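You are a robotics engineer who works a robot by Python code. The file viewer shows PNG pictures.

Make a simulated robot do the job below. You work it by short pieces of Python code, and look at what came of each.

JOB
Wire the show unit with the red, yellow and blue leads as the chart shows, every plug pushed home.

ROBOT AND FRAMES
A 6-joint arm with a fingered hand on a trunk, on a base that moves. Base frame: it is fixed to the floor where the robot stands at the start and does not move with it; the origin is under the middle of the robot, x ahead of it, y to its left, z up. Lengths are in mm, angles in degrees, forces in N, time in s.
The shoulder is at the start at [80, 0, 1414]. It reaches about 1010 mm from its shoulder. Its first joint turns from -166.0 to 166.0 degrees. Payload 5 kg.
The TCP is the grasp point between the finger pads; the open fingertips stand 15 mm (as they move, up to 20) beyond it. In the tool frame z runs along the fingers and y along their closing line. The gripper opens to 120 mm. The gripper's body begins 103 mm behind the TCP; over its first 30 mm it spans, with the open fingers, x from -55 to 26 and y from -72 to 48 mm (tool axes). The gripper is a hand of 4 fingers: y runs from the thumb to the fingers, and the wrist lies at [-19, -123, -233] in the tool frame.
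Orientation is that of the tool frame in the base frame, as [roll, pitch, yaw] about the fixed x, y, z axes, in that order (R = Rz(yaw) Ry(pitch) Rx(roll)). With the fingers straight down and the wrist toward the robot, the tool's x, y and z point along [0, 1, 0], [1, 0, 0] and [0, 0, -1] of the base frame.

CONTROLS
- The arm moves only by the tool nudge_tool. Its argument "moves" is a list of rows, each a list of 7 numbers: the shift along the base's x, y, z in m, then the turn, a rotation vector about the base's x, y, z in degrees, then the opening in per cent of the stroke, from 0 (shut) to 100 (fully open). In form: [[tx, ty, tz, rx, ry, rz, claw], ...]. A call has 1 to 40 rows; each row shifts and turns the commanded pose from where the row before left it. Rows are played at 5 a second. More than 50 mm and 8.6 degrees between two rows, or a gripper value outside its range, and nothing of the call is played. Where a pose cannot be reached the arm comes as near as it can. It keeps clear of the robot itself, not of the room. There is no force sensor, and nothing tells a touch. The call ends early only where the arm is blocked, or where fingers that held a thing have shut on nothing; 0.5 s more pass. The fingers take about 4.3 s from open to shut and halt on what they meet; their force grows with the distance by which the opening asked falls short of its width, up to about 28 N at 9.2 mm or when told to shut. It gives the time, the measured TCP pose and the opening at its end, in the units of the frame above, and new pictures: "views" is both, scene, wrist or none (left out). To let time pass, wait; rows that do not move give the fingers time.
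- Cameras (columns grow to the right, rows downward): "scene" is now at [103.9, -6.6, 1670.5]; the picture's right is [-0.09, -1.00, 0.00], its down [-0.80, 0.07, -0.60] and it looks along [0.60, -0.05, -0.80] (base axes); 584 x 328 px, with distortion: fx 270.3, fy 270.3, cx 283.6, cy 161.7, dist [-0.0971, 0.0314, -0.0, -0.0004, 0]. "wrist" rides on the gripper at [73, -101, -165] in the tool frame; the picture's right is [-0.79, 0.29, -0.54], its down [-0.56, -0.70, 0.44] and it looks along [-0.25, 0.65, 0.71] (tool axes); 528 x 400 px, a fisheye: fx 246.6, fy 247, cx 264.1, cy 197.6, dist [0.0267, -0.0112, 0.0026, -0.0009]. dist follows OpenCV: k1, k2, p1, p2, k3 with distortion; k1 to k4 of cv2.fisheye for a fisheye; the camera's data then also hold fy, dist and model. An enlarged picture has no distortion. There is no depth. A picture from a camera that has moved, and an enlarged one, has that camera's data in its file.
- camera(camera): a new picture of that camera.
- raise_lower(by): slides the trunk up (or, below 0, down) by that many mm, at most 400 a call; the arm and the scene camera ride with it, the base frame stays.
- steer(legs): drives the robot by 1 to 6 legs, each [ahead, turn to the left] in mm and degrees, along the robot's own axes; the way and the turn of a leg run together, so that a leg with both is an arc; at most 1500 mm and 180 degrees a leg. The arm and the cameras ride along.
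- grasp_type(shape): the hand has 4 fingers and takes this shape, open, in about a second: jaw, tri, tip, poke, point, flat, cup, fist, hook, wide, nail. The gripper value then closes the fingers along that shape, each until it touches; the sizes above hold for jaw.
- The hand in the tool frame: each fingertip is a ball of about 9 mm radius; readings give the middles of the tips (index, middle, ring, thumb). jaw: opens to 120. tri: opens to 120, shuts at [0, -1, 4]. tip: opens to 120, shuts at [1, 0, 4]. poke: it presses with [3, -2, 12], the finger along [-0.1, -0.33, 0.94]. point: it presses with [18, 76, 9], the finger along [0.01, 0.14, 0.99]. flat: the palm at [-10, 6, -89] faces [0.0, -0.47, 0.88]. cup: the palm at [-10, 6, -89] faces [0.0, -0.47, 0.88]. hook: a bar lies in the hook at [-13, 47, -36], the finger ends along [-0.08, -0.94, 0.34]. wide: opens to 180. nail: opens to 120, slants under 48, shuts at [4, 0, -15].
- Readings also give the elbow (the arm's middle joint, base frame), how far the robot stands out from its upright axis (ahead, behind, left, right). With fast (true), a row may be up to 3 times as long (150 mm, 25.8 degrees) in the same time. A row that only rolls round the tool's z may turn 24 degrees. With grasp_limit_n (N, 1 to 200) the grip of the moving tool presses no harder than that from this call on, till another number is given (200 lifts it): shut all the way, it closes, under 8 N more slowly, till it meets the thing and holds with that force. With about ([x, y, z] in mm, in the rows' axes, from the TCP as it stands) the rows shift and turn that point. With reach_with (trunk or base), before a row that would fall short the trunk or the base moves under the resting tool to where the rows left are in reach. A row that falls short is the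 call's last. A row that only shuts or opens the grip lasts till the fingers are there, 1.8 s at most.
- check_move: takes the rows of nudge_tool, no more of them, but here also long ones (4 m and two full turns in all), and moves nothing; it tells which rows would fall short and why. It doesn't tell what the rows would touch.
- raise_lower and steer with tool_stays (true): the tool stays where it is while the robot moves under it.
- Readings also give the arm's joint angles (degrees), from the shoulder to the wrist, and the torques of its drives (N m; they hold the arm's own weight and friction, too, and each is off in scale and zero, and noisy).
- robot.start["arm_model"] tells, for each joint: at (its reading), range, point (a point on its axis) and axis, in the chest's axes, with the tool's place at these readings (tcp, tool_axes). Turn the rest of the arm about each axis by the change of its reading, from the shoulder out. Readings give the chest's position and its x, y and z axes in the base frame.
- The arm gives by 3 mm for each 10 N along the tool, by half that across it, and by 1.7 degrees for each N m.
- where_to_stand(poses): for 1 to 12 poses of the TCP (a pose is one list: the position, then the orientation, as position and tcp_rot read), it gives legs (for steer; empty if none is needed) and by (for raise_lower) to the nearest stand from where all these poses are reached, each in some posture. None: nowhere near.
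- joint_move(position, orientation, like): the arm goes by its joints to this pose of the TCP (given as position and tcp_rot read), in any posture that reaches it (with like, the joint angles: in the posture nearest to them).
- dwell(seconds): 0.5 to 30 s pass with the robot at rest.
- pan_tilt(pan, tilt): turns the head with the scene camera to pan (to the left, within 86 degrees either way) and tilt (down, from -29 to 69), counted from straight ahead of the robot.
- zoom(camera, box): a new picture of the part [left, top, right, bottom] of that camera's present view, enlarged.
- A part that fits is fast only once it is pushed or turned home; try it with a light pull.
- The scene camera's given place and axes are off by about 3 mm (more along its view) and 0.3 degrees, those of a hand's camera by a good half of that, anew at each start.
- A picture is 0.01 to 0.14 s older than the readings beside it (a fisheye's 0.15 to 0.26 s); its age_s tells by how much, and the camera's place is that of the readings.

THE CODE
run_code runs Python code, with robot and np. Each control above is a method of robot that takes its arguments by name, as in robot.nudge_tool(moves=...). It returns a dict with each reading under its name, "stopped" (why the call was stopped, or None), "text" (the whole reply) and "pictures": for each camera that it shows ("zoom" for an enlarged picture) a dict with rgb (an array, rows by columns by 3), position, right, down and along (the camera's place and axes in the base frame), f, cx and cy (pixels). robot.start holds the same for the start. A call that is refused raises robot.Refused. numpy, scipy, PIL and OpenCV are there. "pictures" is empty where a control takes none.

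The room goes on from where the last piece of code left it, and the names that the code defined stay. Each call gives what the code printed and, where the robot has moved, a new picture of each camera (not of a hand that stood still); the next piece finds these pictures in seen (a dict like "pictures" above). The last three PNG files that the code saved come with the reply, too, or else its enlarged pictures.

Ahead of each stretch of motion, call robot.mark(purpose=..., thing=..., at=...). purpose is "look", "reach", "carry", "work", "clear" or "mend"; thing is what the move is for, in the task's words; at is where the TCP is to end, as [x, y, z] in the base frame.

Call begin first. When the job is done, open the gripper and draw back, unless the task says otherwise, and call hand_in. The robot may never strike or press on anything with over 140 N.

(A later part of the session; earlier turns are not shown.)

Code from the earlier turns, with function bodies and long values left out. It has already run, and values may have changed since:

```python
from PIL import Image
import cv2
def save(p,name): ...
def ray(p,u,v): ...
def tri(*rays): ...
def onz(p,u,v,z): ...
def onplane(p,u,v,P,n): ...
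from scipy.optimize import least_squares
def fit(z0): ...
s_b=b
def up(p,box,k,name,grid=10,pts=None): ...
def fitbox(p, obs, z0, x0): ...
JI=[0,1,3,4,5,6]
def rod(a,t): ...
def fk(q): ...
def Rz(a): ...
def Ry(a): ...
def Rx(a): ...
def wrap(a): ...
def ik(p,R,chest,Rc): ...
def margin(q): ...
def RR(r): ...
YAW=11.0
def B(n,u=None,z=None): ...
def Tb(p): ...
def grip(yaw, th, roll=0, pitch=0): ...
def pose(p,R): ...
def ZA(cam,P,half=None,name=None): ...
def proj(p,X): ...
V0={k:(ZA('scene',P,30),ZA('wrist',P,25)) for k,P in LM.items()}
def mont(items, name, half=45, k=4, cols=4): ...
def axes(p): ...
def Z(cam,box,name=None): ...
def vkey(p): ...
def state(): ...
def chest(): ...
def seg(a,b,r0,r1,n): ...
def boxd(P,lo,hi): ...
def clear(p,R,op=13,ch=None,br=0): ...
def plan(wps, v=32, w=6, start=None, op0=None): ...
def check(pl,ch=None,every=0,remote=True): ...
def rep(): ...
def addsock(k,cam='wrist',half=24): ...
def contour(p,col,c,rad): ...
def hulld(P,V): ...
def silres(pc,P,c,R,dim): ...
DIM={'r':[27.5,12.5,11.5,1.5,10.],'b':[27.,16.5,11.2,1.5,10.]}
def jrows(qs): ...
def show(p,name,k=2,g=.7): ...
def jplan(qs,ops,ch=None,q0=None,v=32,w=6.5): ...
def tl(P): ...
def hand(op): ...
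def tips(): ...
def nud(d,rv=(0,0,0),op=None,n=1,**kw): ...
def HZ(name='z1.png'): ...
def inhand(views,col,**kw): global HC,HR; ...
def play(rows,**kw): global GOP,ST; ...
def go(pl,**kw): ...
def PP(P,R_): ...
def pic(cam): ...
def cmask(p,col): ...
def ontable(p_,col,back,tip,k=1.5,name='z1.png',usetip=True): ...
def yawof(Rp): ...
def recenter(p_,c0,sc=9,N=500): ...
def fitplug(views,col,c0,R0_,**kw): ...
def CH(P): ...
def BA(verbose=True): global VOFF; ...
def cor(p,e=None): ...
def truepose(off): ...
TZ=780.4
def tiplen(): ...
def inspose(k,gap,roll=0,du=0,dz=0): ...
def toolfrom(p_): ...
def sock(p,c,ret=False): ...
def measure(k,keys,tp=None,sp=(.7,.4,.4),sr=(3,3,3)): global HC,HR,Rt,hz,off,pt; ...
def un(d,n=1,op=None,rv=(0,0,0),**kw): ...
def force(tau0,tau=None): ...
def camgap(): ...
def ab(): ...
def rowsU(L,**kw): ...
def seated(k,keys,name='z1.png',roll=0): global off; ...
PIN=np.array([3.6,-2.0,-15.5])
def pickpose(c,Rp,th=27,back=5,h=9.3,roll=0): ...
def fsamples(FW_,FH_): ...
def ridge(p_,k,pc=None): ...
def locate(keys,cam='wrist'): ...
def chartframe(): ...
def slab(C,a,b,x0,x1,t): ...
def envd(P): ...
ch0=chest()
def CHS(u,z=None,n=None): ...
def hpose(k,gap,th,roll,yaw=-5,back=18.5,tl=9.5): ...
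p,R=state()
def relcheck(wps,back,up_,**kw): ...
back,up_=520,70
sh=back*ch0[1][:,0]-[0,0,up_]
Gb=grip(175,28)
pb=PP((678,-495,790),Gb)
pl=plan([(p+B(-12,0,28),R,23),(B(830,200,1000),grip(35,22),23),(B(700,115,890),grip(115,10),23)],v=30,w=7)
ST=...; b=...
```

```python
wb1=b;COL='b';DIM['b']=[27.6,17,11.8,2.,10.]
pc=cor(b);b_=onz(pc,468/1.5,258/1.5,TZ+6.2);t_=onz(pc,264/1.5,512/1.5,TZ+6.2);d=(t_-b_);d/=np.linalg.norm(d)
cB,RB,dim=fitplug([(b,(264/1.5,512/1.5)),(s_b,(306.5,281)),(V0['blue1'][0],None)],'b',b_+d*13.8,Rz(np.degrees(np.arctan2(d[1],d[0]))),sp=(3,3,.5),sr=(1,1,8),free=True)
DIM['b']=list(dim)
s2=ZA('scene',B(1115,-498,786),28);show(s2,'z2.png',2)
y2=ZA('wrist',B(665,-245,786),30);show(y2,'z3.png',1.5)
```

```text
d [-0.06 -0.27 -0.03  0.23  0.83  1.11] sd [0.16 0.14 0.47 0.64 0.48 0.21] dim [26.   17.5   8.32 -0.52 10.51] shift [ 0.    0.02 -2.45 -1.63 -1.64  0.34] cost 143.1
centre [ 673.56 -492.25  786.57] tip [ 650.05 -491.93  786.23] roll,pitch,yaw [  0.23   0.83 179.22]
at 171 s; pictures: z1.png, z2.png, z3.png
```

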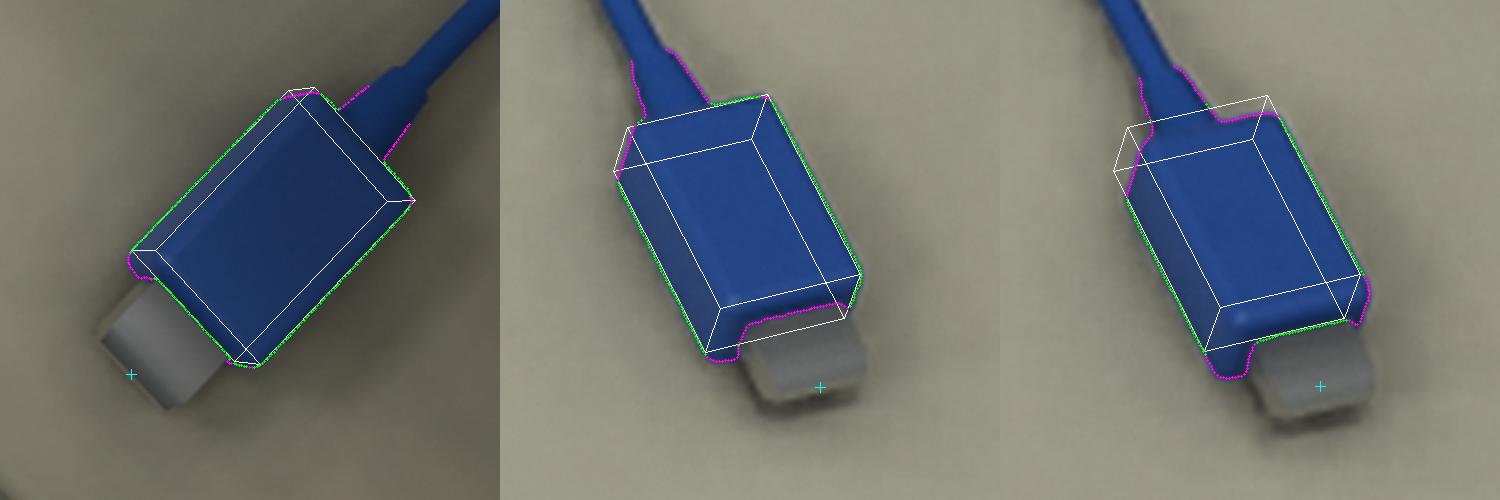

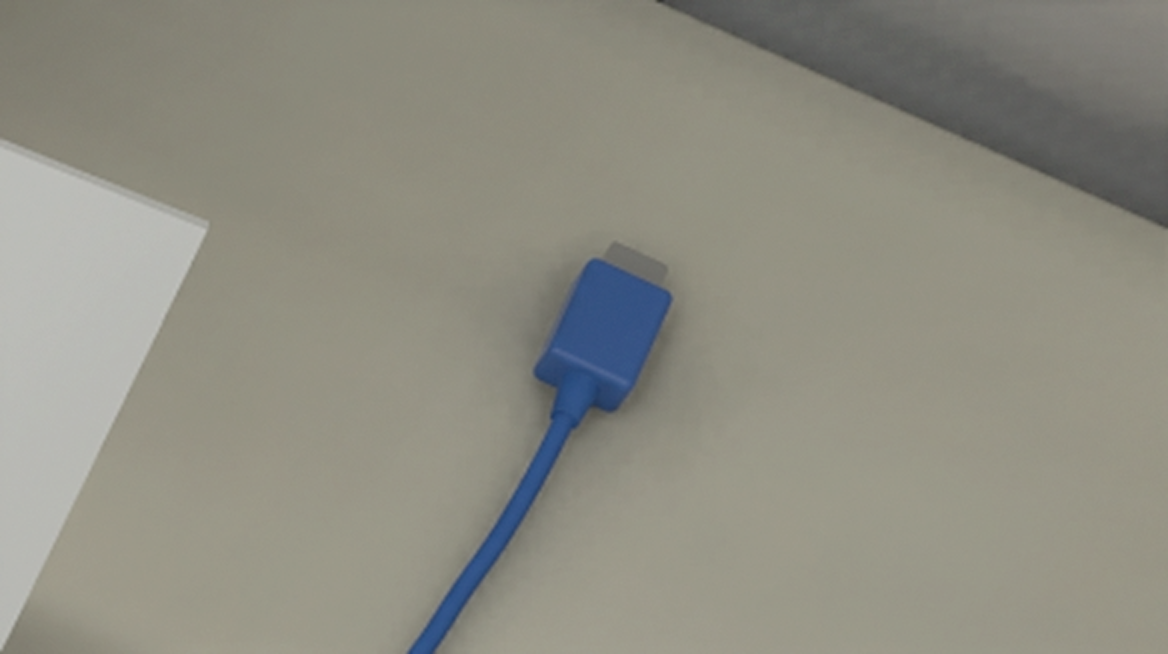

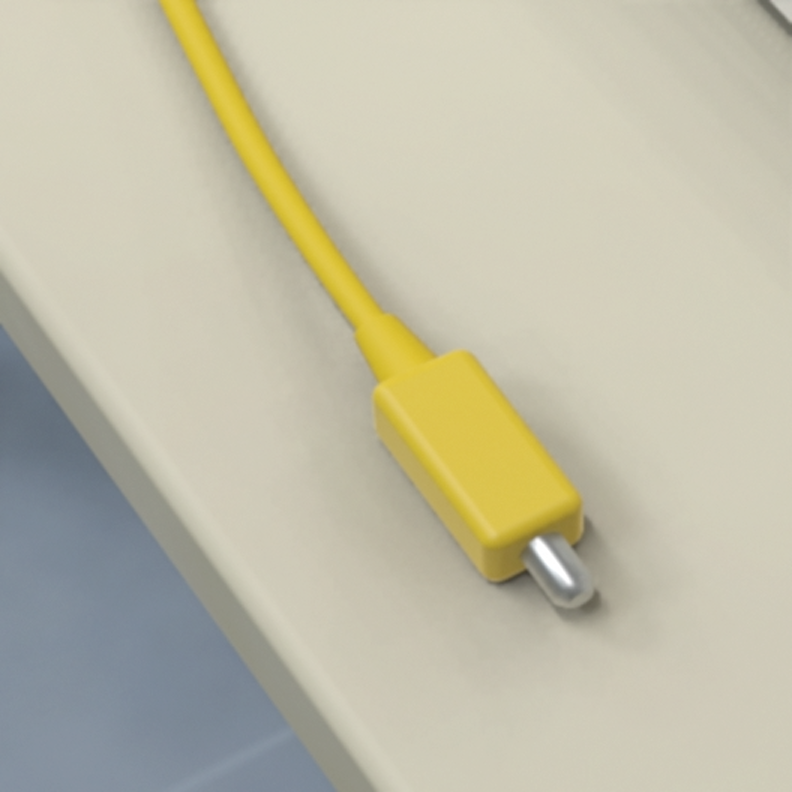

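```python
def fitdims(views,col):
    D=[]
    for p_,c0,R0_ in views:
        q=recenter(p_,c0,7);pc=cor(q);D.append((pc,contour(q,col,proj(pc,c0)[0],19*7),c0,R0_))
    def res(x,k):
        o=[]
        for i,(pc,P,c0,R0_) in enumerate(D):
            v=x[4+3*i:7+3*i];e=silres(pc,P,c0+np.r_[v[:2],0],Rz(YAW+yawof(R0_)+v[2]),x[:4]);o.append(e/np.sqrt(1+(e/k)**2))
        return np.concatenate(o+[[(x[3]-2.08)*3]])
    x=np.r_[DIM[col][:4],np.zeros(3*len(D))]
    for k in(.5,.15): x=least_squares(res,x,args=(k,)).x
    return x
DIM['b']=[27.8,18,11.8,2.08,9.7]
c1,R1,_=fitplug([(wb1,None)],'b',cB,RB,sp=(3,3,.1),sr=(.3,.3,8),name='z1.png')
c2,R2,_=fitplug([(s_b,None)],'b',onz(cor(s_b),282,231,786.6),RB,sp=(3,3,.1),sr=(.3,.3,8),name='z2.png')
c3,R3,_=fitplug([(s2,None)],'b',onz(cor(s2),603/2,334/2,786.6),Rz(YAW-5),sp=(3,3,.1),sr=(.3,.3,8),name='z3.png')
x=fitdims([(wb1,c1,R1),(s_b,c2,R2),(s2,c3,R3)],'b');print(x)
```

```text
d [ 0.65  0.03 -0.05  0.34 -0.07 -0.05] sd [0.08 0.06 0.1  0.28 0.3  0.24] dim [27.8  17.99 11.8   2.08  9.7 ] shift [ 0. -0.] cost 36.7
centre [ 672.9  -492.27  786.51] tip [ 649.31 -491.93  786.2 ] roll,pitch,yaw [  0.57   0.76 179.17]
d [-0.06  0.05 -0.02 -0.01 -0.26 -0.54] sd [0.11 0.08 0.1  0.29 0.27 0.28] dim [27.8  17.99 11.8   2.08  9.7 ] shift [ 0. -0.] cost 40.2
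centre [ 670.15 -493.84  786.59] tip [ 646.56 -493.3   786.35] roll,pitch,yaw [  0.22   0.57 178.69]
d [-0.16  0.32 -0.   -0.02 -0.02  3.95] sd [0.11 0.06 0.1  0.28 0.26 0.25] dim [27.8  18.   11.8   2.08  9.7 ] shift [ 0. -0.] cost 40.8
centre [1115.78 -500.69  786.6 ] tip [1139.37 -501.13  786.6 ] roll,pitch,yaw [-0.02 -0.02 -1.05]
[27.66 17.64 12.05  2.08  0.01  0.03  0.14  0.01  0.04  0.29  0.02 -0.16  0.06]
at 171 s; pictures: z1.png, z2.png, z3.png
```

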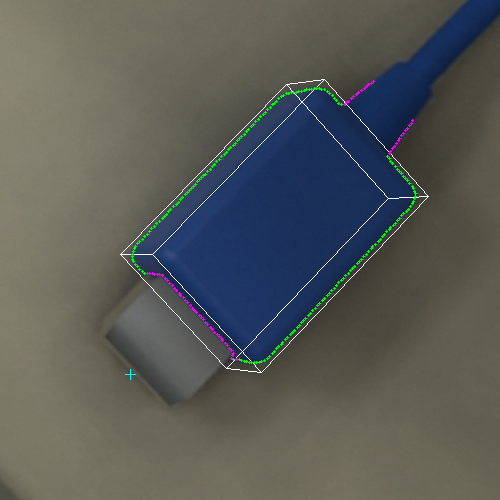

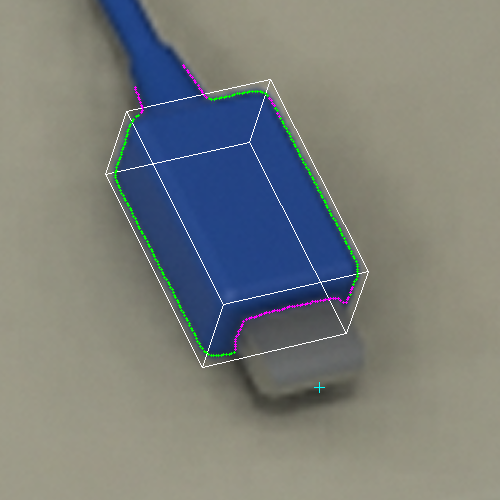

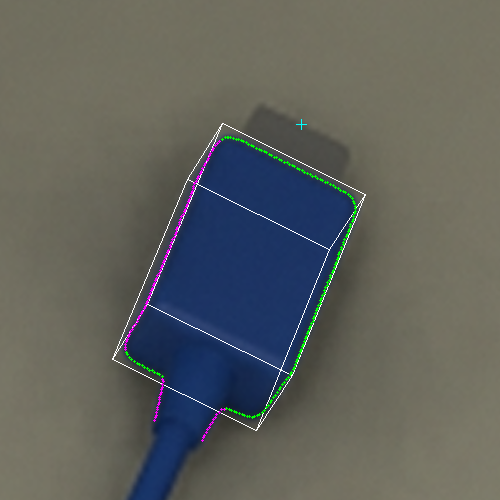

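```python
DIM['b']=[27.66,17.64,11.95,2.08,9.3];cB,RB=c1,R1
cY2,RY2=ontable(y2,'y',(420,370),(577,600),name='z3.png')
pg,G=pickpose(cB,RB,th=28.5,back=5)
robot.mark(purpose='reach',thing='blue lead, first plug',at=pg.tolist())
go(plan([(pg+B(5,30,62),grip(158,20),23),(pg+[0,0,18],G,23)],v=22,w=6))
a=ZA('wrist',cB+RB[:,0]*4,45);show(a,'z1.png',1.5);pt,Rt=toolfrom(a)
cB,RB,_=fitplug([(a,None)],'b',cB,RB,sp=(3,3,.5),sr=(1,1,8),name='z2.png')
```

```text
d [ 2.04 -0.58  0.29  1.15  0.95  2.31] sd [0.27 0.13 0.53 0.52 0.75 0.22] dim [27.6  12.81 11.8   2.08  9.2 ] shift [-0.  0.] cost 33.2
centre [ 664.01 -257.89  786.89] tip [ 663.73 -280.88  786.52] roll,pitch,yaw [  1.17   0.92 -90.7 ]
15 rows; joint margin 2.8 {'chart': (32.9, 'curl', 14), 'unit': (229.1, 'index', 0), 'table': (14.6, 'tips', 14), 'blue': (773.9, 'index', 0), 'wall': (145.5, 'wrist', 14)}
t 174.8 TCP(table) [ 674.43 -488.77  792.8 ] rot [179.8, -28.6, -173.7] open 27.5 stopped None
 tips [3.6, 22.7, -14.8] [2.7, -23.5, -17.4] q [117.8, 29.2, 0.0, 41.3, 25.1, -109.1, -104.1] tau [0.13, 14.6, 0.78, 4.95, 0.75, -1.52, 0.16]
d [ 0.04 -0.25  0.34  0.02 -0.21  0.49] sd [0.07 0.21 0.34 0.97 0.58 0.35] dim [27.66 17.64 11.95  2.08  9.3 ] shift [-0.  0.] cost 40.4
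centre [ 672.86 -492.02  786.85] tip [ 649.73 -491.88  786.63] roll,pitch,yaw [  0.6    0.54 179.65]
at 175 s; pictures: scene, wrist, z3.png, z1.png, z2.png
```

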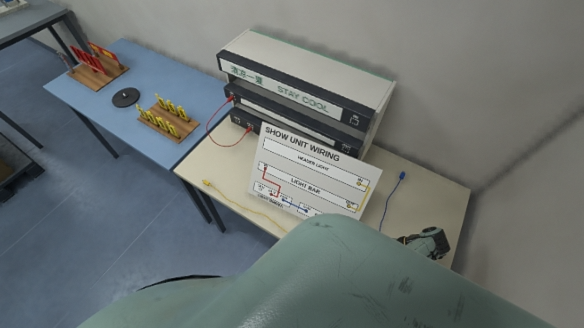

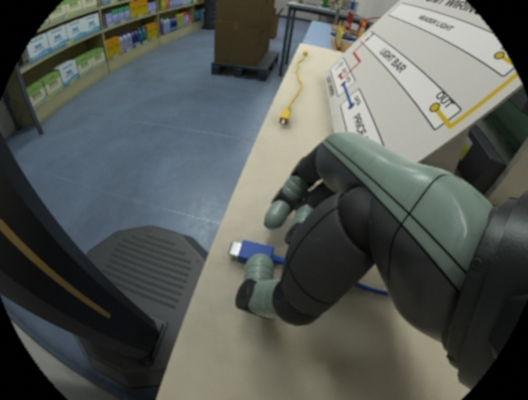

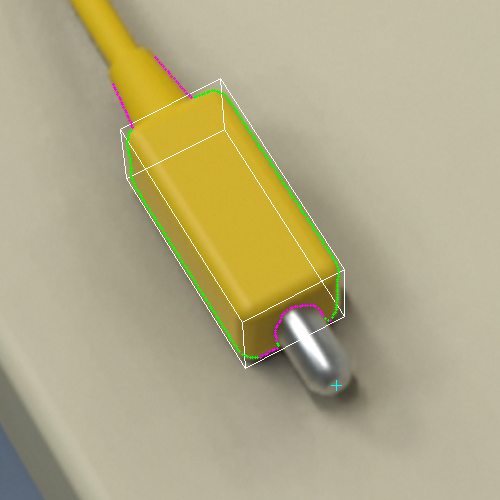

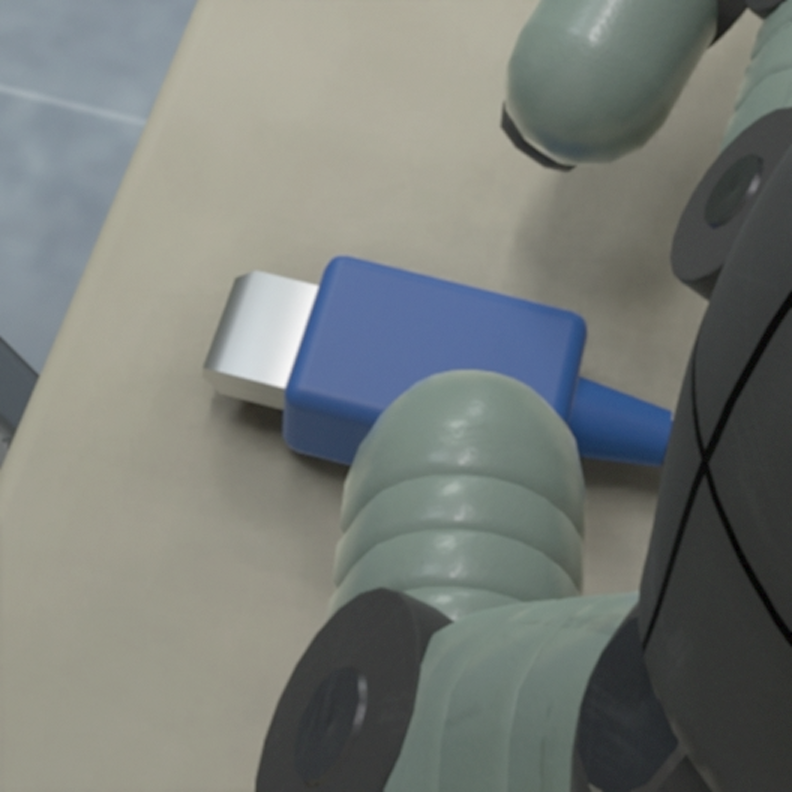

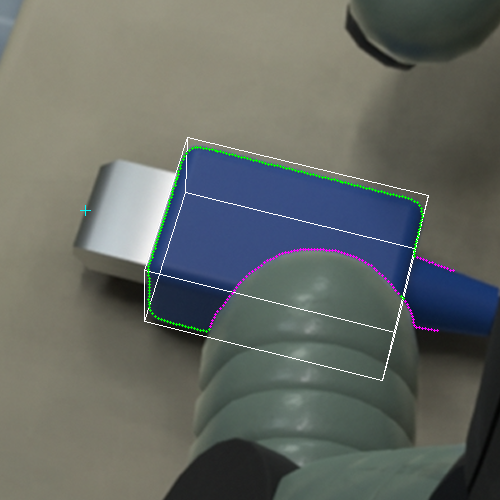

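```python
pg,G=pickpose(cB,RB,th=28.5,back=5,h=9.5)
tau0=np.array(ST['joint torques'])
go(plan([(pg,G,23)],v=9,start=(pt,Rt)));print(Tb(pg),tips(),force(tau0))
a=HZ();pt,Rt=toolfrom(a)
cB,RB,_=fitplug([(a,None)],'b',cB,RB,sp=(3,3,1.5),sr=(1,1,8),name='z3.png');print('pinch in plug frame',(pt+Rt@PIN-cB)@RB)
```

```text
5 rows; joint margin 6.0 {'chart': (25.1, 'curl', 4), 'unit': (251.4, 'palm', 0), 'table': (-3.2, 'tips', 4), 'blue': (819.4, 'index', 3), 'wall': (145.1, 'wrist', 0)}
t 176.1 TCP(table) [ 671.9  -488.68  775.  ] rot [-180.0, -28.5, -173.8] open 27.6 stopped None
 tips [3.6, 23.1, -14.1] [2.7, -23.5, -17.4] q [117.9, 30.9, 0.0, 35.0, 24.2, -104.7, -106.3] tau [-0.27, 13.89, 0.62, 4.8, 0.56, -0.48, -0.15]
[ 673.79 -489.73  774.56] [[ 677.38 -465.96  789.11]
 [ 675.84 -512.6   791.58]] [ 1.45 -0.39 -4.93]
d [-0.61  0.5  -0.74  0.07  0.    0.05] sd [0.07 0.22 0.34 0.98 0.63 0.4 ] dim [27.66 17.64 11.95  2.08  9.3 ] shift [-0. -0.] cost 34.0
centre [ 673.48 -492.52  786.13] tip [ 650.35 -492.4   785.91] roll,pitch,yaw [  0.67   0.55 179.7 ]
pinch in plug frame [-3.22 -0.22  3.8 ]
at 176 s; pictures: scene, wrist, z1.png, z3.png
```

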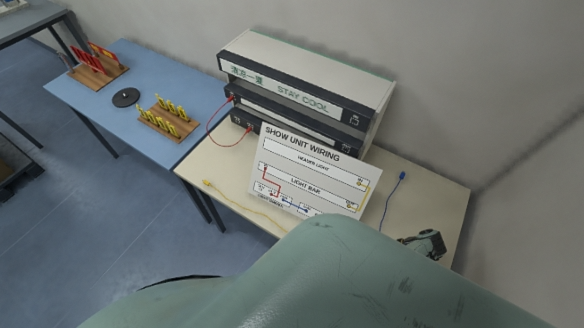

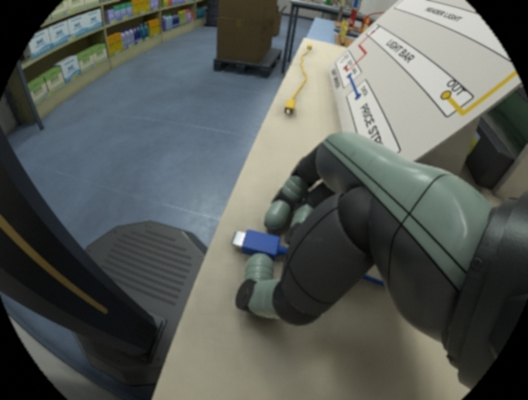

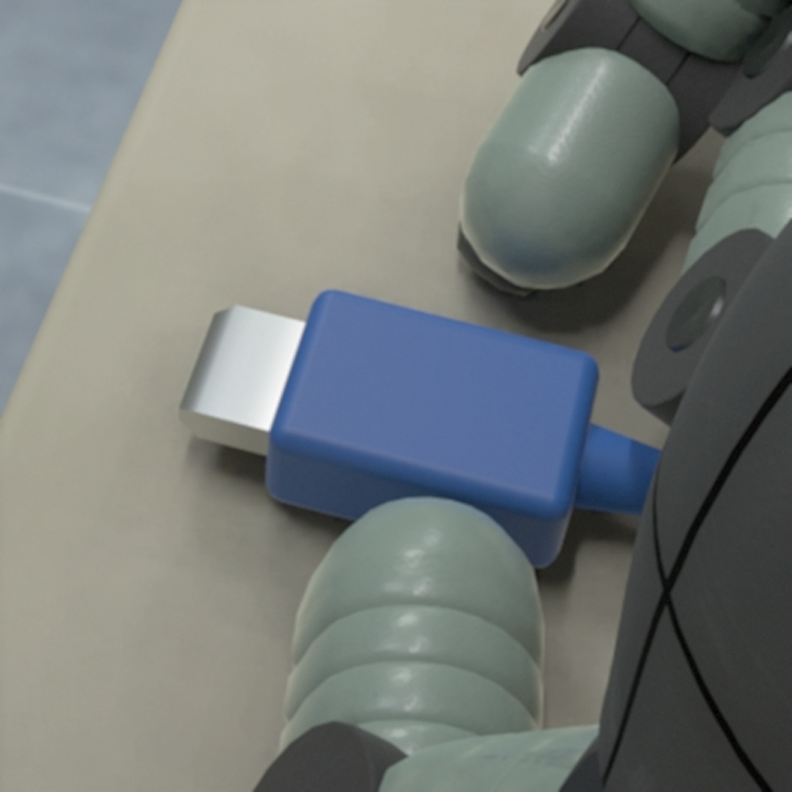

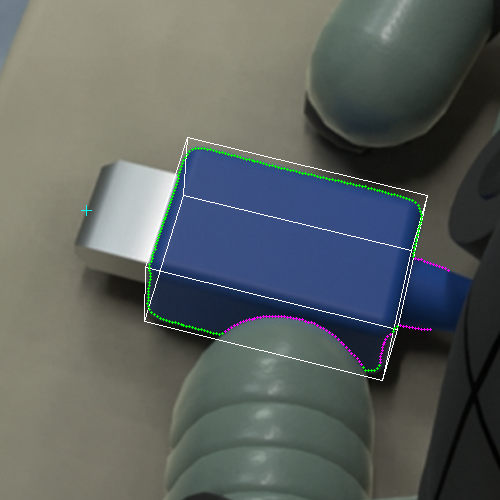

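```python
d=(RB@np.array([-2.2,.2,0])+[0,0,-1.2])/1000
play([[*d,0,0,0,23],[0,0,0,0,0,0,23],[0,0,0,0,0,0,0],[0,0,0,0,0,0,0]],grasp_limit_n=6);print(tips(),force(tau0))
a=HZ();pt,Rt=toolfrom(a);hb0=a
c,Rp,_=fitplug([(a,None)],'b',cB,RB,sp=(2,2,1),sr=(2,2,8),name='z3.png');print('pinch in plug frame',(pt+Rt@PIN-c)@Rp)
HC=Rt.T@(c-pt);HR=Rt.T@Rp;print(HC,HR)
```

```text
t 178.1 TCP(table) [ 674.2  -490.46  774.6 ] rot [180.0, -28.3, -173.7] open 14.1 stopped None
 tips [4.4, 13.7, -15.5] [4.2, -20.0, -18.6] q [117.8, 31.7, 0.0, 33.5, 24.2, -103.9, -106.7] tau [0.31, 12.92, 0.43, 4.4, 0.35, -0.32, -0.18]
[[ 678.79 -477.09  790.33]
 [ 677.67 -510.81  792.97]] [ 0.79 -0.76 -6.52]
d [ 1.28  0.19  1.4  -0.11 -0.21  2.07] sd [0.08 0.23 0.34 1.87 0.75 0.47] dim [27.66 17.64 11.95  2.08  9.3 ] shift [0. 0.] cost 42.0
centre [ 672.18 -492.69  787.52] tip [ 649.07 -493.4   787.39] roll,pitch,yaw [   0.57    0.31 -178.23]
pinch in plug frame [-6.51  0.5   2.03]
[  8.36  -2.27 -10.6 ] [[ 0.87 -0.09  0.48]
 [-0.11 -0.99  0.01]
 [ 0.47 -0.07 -0.88]]
at 178 s; pictures: scene, wrist, z1.png, z3.png
```

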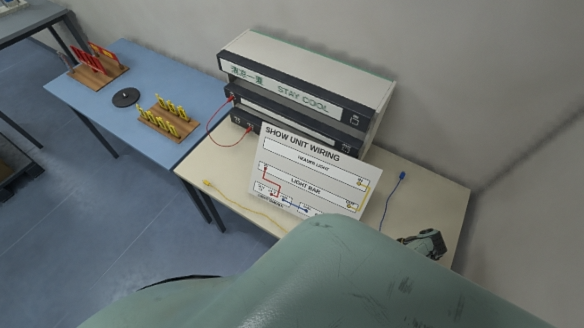

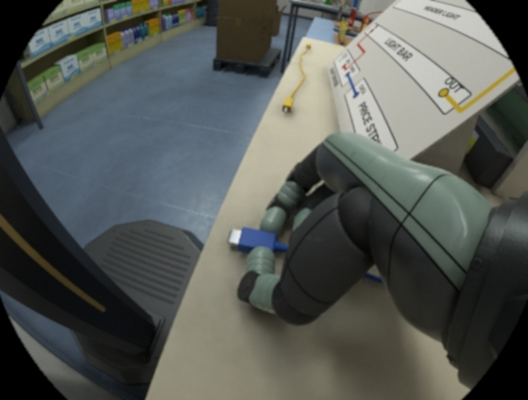

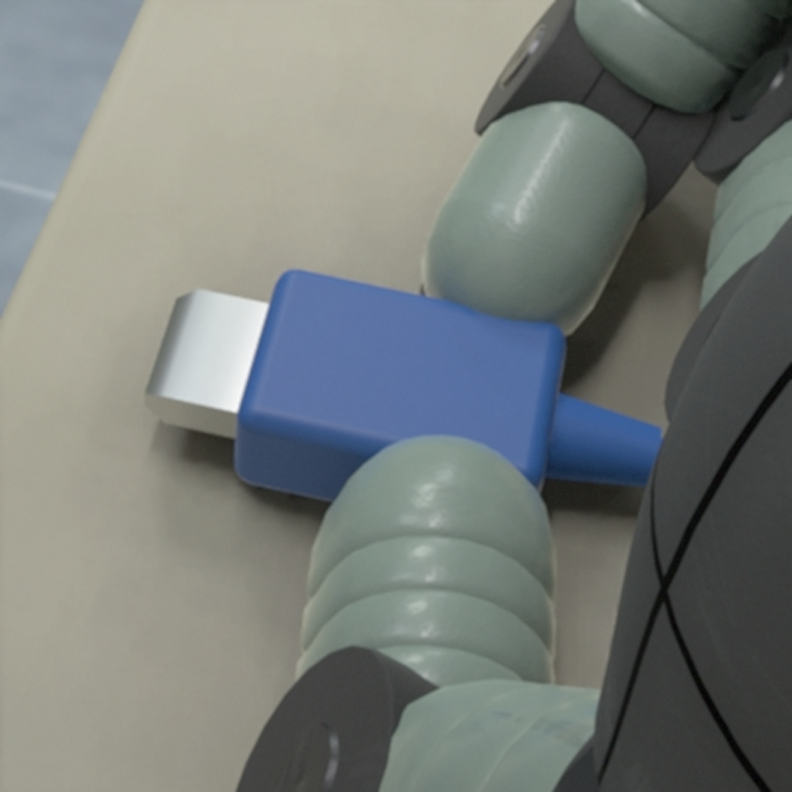

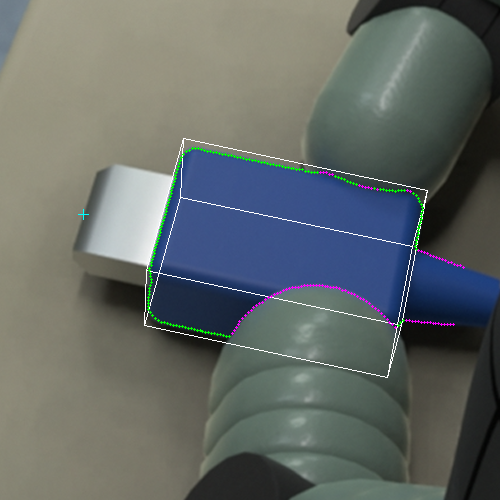

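```python
ws=[((690,-490,850),grip(155,22)),((740,-500,930),grip(100,24)),((790,-510,1030),grip(40,28,5)),((805,-500,1170),grip(10,28,5,-15)),((795,-460,1295),grip(0,28,0,-28)),((745,-260,1315),grip(-8,28,0,-28))]
wl=[(pt+[0,0,16],Rt,0)]+[(PP(P,R_),R_,0) for P,R_ in ws]
pl=plan(wl,v=36,w=8,start=(pt,Rt));check(pl,every=2)
```

```text
0 [ 675. -491.  786.] [ 118.   30.   39.   25. -107. -105.] (29.8, 'curl') (252.4, 'palm')
2 [ 679. -489.  814.] [ 120.   24.   56.   29. -113.  -97.] (44.0, 'curl') (253.9, 'palm')
4 [ 690. -487.  837.] [ 123.   17.   71.   36. -111.  -84.] (56.1, 'curl') (257.1, 'curl')
6 [ 701. -489.  858.] [ 126.   14.   79.   40. -108.  -72.] (60.1, 'index') (260.8, 'index')
8 [ 714. -492.  876.] [ 128.   11.   86.   43. -103.  -60.] (61.5, 'index') (251.1, 'index')
10 [ 728. -494.  895.] [129.   8.  92.  43. -98. -47.] (69.0, 'index') (246.5, 'index')
12 [ 741. -497.  914.] [129.   6.  99.  42. -92. -35.] (81.1, 'index') (246.8, 'index')
14 [ 754. -499.  934.] [127.   3. 105.  38. -88. -21.] (92.1, 'index') (251.0, 'index')
16 [ 766. -502.  953.] [125.   1. 112.  30. -83.  -5.] (102.7, 'index') (259.1, 'index')
18 [ 778. -505.  974.] [120.  -1. 117.  21. -81.  13.] (109.7, 'tips') (264.7, 'index')
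20 [ 789. -507.  998.] [116.  -1. 121.  11. -82.  29.] (113.3, 'tips') (264.4, 'tips')
22 [ 796. -508. 1027.] [113.   0. 125.   4. -84.  42.] (119.0, 'tips') (257.7, 'tips')
24 [ 804. -507. 1068.] [109.   1. 130.  -3. -87.  56.] (128.1, 'tips') (248.5, 'thumb')
26 [ 810. -504. 1115.] [104.   3. 135. -11. -91.  68.] (142.1, 'tips') (236.7, 'thumb')
28 [ 813. -498. 1165.] [100.   6. 139. -19. -96.  76.] (169.1, 'tips') (231.2, 'thumb')
30 [ 811. -487. 1228.] [ 94.  10. 144. -28. -99.  80.] (215.6, 'tips') (240.6, 'thumb')
32 [ 807. -468. 1278.] [  86.   14.  147.  -40. -102.   82.] (256.5, 'tips') (254.9, 'thumb')
34 [ 800. -436. 1291.] [  77.   16.  146.  -51. -106.   83.] (267.7, 'tips') (253.4, 'thumb')
36 [ 786. -381. 1299.] [  65.   18.  144.  -65. -110.   85.] (278.6, 'tips') (254.2, 'tips')
38 [ 766. -306. 1303.] [  51.   21.  139.  -79. -114.   89.] (288.3, 'tips') (266.4, 'tips')
40 [ 755. -263. 1303.] [  44.   23.  135.  -84. -116.   92.] (292.5, 'tips') (275.9, 'tips')
41 rows; joint margin -1.5 {'chart': (29.8, 'curl', 0), 'unit': (231.2, 'thumb', 28), 'table': (8.0, 'tips', 0), 'blue': (630.2, 'arm', 40), 'wall': (115.0, 'wrist', 7)}
would fall short: row 5, 6, 7, 8, 9, 10, 11, 12, 13, 14, 15, 16, 17, 18, 19, 20, 21, 22, 23, 24, 25, 26, 27, 28, 29, 30, 31, 32 (row 5: the arm would meet the robot's body; short by 12.0 mm and 7.0 degrees; another posture of the arm reaches the last pose; with reach_with the robot looks for a place from which the rows are in reach)
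fingertips at the last pose, as now bent (base frame): [[790.0, -143.0, 1314.0], [737.0, -127.0, 1328.0], [719.0, -126.0, 1315.0], [786.0, -110.0, 1314.0]]
at 178 s; pictures: scene, wrist
```

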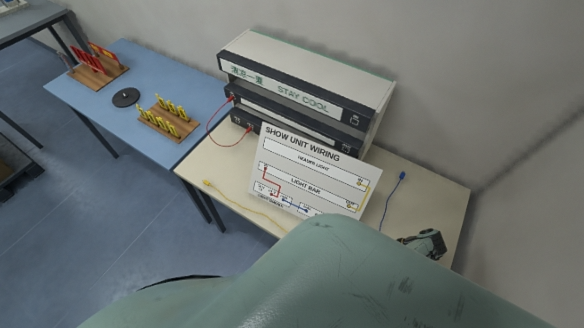

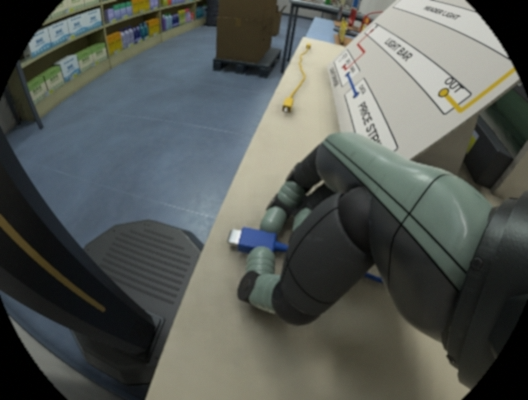

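```python
ws=[((685,-478,845),grip(158,16)),((725,-462,930),grip(110,5)),((775,-475,1020),grip(50,20,5)),((812,-490,1160),grip(12,28,5,-12)),((812,-455,1290),grip(3,28,0,-28)),((750,-255,1312),grip(-3,28,0,-36))]
wl=[(pt+[0,0,14],Rt,0)]+[(PP(P,R_),R_,0) for P,R_ in ws]
pl=plan(wl,v=38,w=8.3,start=(pt,Rt));check(pl,every=2)
```

```text
0 [ 675. -491.  785.] [ 118.   30.   39.   25. -107. -105.] (29.4, 'curl') (252.4, 'palm')
2 [ 678. -486.  810.] [ 119.   23.   57.   29. -112.  -99.] (40.8, 'curl') (253.7, 'palm')
4 [ 685. -476.  829.] [ 122.   14.   76.   36. -109.  -89.] (47.0, 'curl') (253.8, 'curl')
6 [ 693. -470.  851.] [ 123.    8.   88.   38. -105.  -79.] (53.7, 'curl') (252.7, 'curl')
8 [ 704. -466.  872.] [123.   4.  98.  38. -99. -68.] (58.0, 'curl') (247.9, 'index')
10 [ 716. -463.  893.] [121.  -0. 106.  35. -92. -56.] (55.2, 'index') (234.3, 'index')
12 [ 727. -463.  913.] [119.  -2. 112.  31. -88. -44.] (54.5, 'index') (225.5, 'index')
14 [ 737. -465.  931.] [117.  -3. 116.  26. -85. -31.] (58.5, 'index') (222.2, 'index')
16 [ 746. -467.  947.] [116.  -3. 118.  20. -84. -16.] (67.6, 'index') (224.2, 'index')
18 [ 756. -469.  963.] [114.  -2. 121.  15. -85.  -0.] (80.0, 'index') (231.2, 'index')
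20 [ 766. -471.  981.] [112.  -2. 123.  10. -86.  15.] (89.7, 'index') (240.4, 'index')
22 [ 776. -474. 1002.] [110.  -1. 125.   5. -88.  27.] (98.2, 'tips') (245.6, 'index')
24 [ 787. -477. 1028.] [108.   1. 127.  -0. -89.  39.] (106.7, 'tips') (243.9, 'tips')
26 [ 801. -482. 1060.] [105.   2. 130.  -6. -91.  52.] (113.4, 'tips') (234.9, 'tips')
28 [ 813. -486. 1097.] [102.   4. 132. -12. -94.  63.] (122.3, 'tips') (225.4, 'thumb')
30 [ 819. -489. 1137.] [100.   6. 136. -17. -96.  72.] (142.4, 'tips') (219.2, 'thumb')
32 [ 820. -486. 1186.] [ 97.   9. 140. -22. -99.  76.] (177.6, 'tips') (222.8, 'thumb')
34 [ 821. -473. 1245.] [  91.   12.  144.  -31. -101.   79.] (223.5, 'tips') (234.1, 'thumb')
36 [ 823. -455. 1279.] [  85.   14.  145.  -39. -101.   83.] (250.0, 'tips') (240.0, 'thumb')
38 [ 817. -422. 1290.] [  77.   14.  145.  -48. -100.   87.] (259.7, 'tips') (237.4, 'thumb')
40 [ 800. -368. 1297.] [  64.   14.  144.  -61. -102.   92.] (271.2, 'curl') (241.3, 'tips')
42 [ 776. -297. 1301.] [  50.   16.  141.  -74. -106.   98.] (282.6, 'tips') (259.5, 'tips')
44 [ 762. -258. 1302.] [  43.   17.  138.  -80. -108.  100.] (287.9, 'tips') (271.0, 'tips')
45 rows; joint margin 2.1 {'chart': (29.4, 'curl', 0), 'unit': (219.2, 'thumb', 30), 'table': (7.3, 'tips', 0), 'blue': (642.3, 'arm', 44), 'wall': (142.3, 'wrist', 2)}
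every row is in reach
fingertips at the last pose, as now bent (base frame): [[863.0, -251.0, 1304.0], [808.0, -243.0, 1314.0], [790.0, -244.0, 1300.0], [855.0, -219.0, 1304.0]]
at 178 s; pictures: scene, wrist
```

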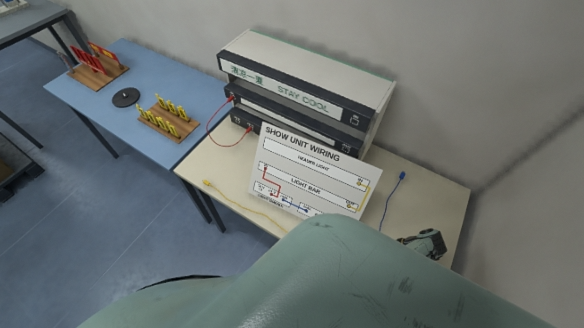

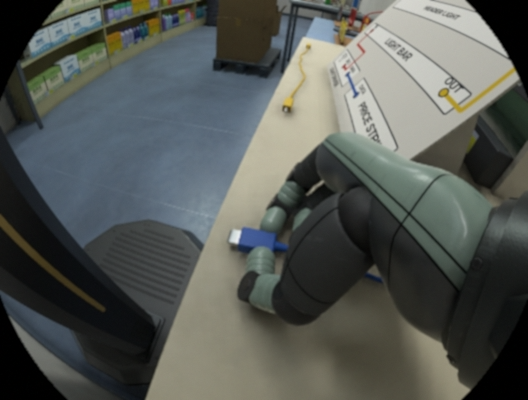

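```python
robot.mark(purpose='carry',thing='blue lead, plug for the driver DATA socket',at=inspose('dD',10)[0].tolist())
go(plan(wl[:4],v=30,w=7,start=(pt,Rt)))
hb1=HZ()
def cmpz(a,b,name='z2.png'):
    A=cv2.cvtColor(a['rgb'].astype(np.uint8),cv2.COLOR_RGB2GRAY);im=np.dstack([cmask(a,COL)*255,cmask(b,COL)*255,cv2.resize(A,None,fx=3,fy=3)]).astype(np.uint8)
    Image.fromarray(im[350:1250,250:1400]).save(name)
cmpz(hb0,hb1)
```

```text
24 rows; joint margin 2.8 {'chart': (29.2, 'curl', 0), 'unit': (221.8, 'index', 15), 'table': (6.8, 'tips', 0), 'blue': (788.1, 'arm', 22), 'wall': (142.3, 'wrist', 2)}
NOT PLAYED would fall short: row 6 (row 6: the arm would meet the robot's body; short by 11.0 mm and 5.0 degrees; another posture of the arm reaches the last pose; with reach_with the robot looks for a place from which the rows are in reach)
fingertips at the last pose, as now bent (base frame): [[867.0, -325.0, 1017.0], [837.0, -347.0, 1060.0], [825.0, -366.0, 1061.0], [837.0, -311.0, 1021.0]]
at 178 s; pictures: scene, wrist, z1.png, z2.png
```

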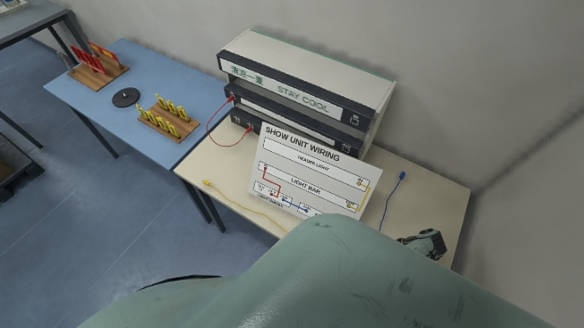

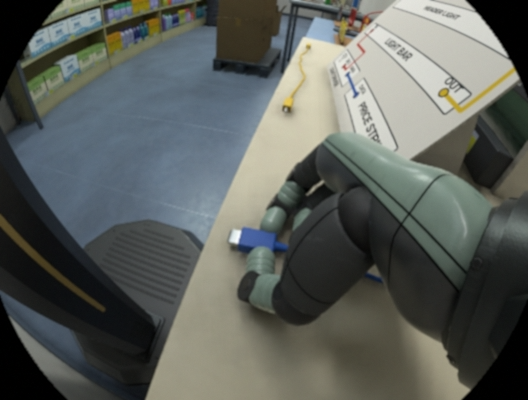

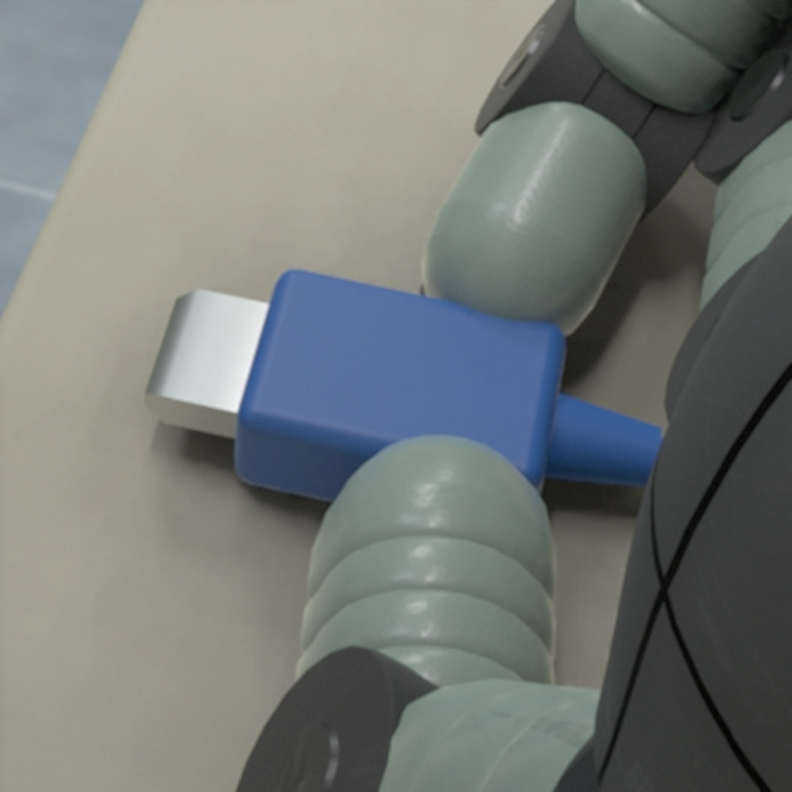

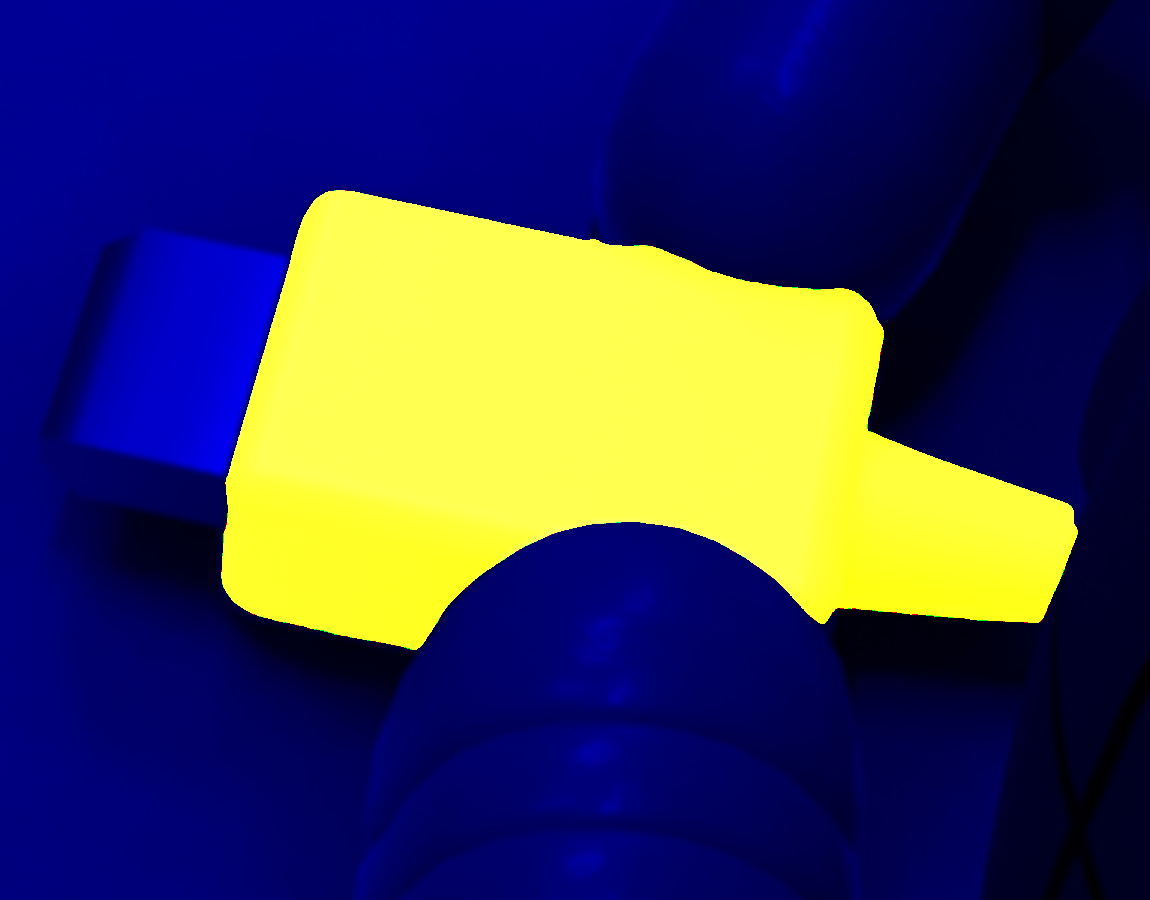

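```python
ws[0]=((688,-482,828),grip(158,13,-5));ws[1]=((728,-468,915),grip(110,5,-3))
wl=[(pt+[0,0,11],Rt,0)]+[(PP(P,R_),R_,0) for P,R_ in ws]
go(plan(wl[:4],v=30,w=7,start=(pt,Rt)))
hb1=HZ();cmpz(hb0,hb1)
```

```text
26 rows; joint margin 4.7 {'chart': (28.8, 'curl', 0), 'unit': (223.3, 'index', 16), 'table': (6.1, 'tips', 0), 'blue': (788.1, 'arm', 24), 'wall': (128.7, 'wrist', 4)}
NOT PLAYED would fall short: row 5, 6, 7, 8, 9, 10, 11, 12, 13, 14, 15, 16, 17, 18, 19, 20, 21, 22, 23, 24, 25, 26 (row 5: the arm would meet the robot's body; short by 7.0 mm and 7.0 degrees; another posture of the arm reaches the last pose; with reach_with the robot looks for a place from which the rows are in reach)
fingertips at the last pose, as now bent (base frame): [[867.0, -325.0, 1017.0], [837.0, -347.0, 1060.0], [825.0, -366.0, 1061.0], [837.0, -311.0, 1021.0]]
at 178 s; pictures: scene, wrist, z1.png, z2.png
```

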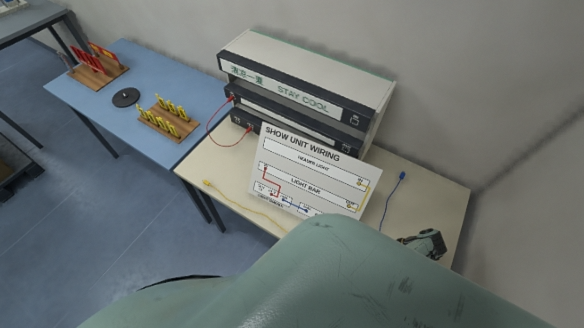

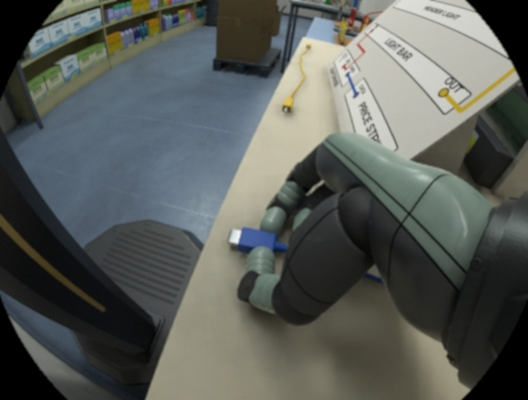

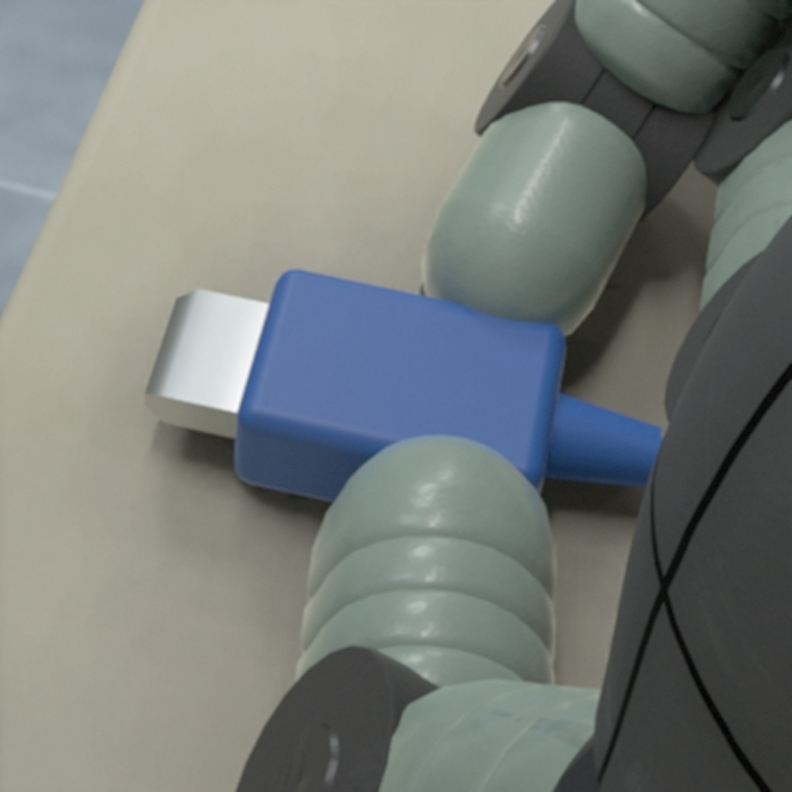

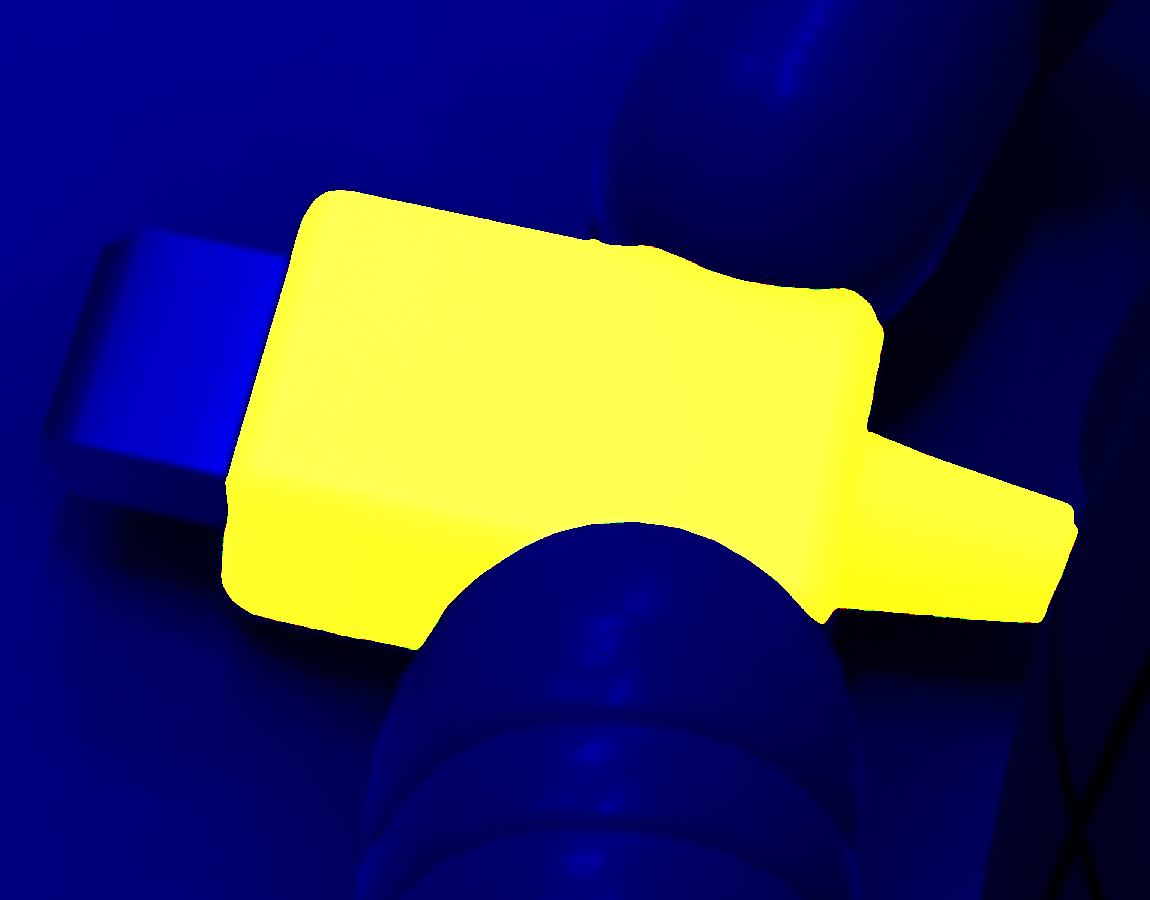

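```python
ws[0]=((690,-472,830),grip(160,14,2));ws[1]=((730,-458,915),grip(110,3,3))
wl=[(pt+B(1,2,11),Rt,0)]+[(PP(P,R_),R_,0) for P,R_ in ws]
pl=plan(wl[:4],v=30,w=7,start=(pt,Rt));print(max(ik(P,R_,*chest())[0][0] for P,R_ in zip(pl['P'],pl['R'])))
if go(pl):
    hb1=HZ();cmpz(hb0,hb1)
```

```text
120.54865180281634
24 rows; joint margin 4.9 {'chart': (27.3, 'curl', 0), 'unit': (213.9, 'index', 14), 'table': (6.4, 'tips', 0), 'blue': (788.0, 'arm', 21), 'wall': (146.1, 'wrist', 0)}
t 183.5 TCP(table) [ 777.98 -473.85 1002.2 ] rot [-174.1, -19.9, 59.6] open 12.1 stopped None
 tips [4.7, 13.8, -14.1] [3.4, -19.3, -15.8] q [109.8, -0.2, 0.0, 124.5, 5.0, -88.3, 28.1] tau [0.72, 8.22, 0.34, 7.38, 0.29, 1.45, 0.02]
at 184 s; pictures: scene, wrist, z1.png, z2.png
```

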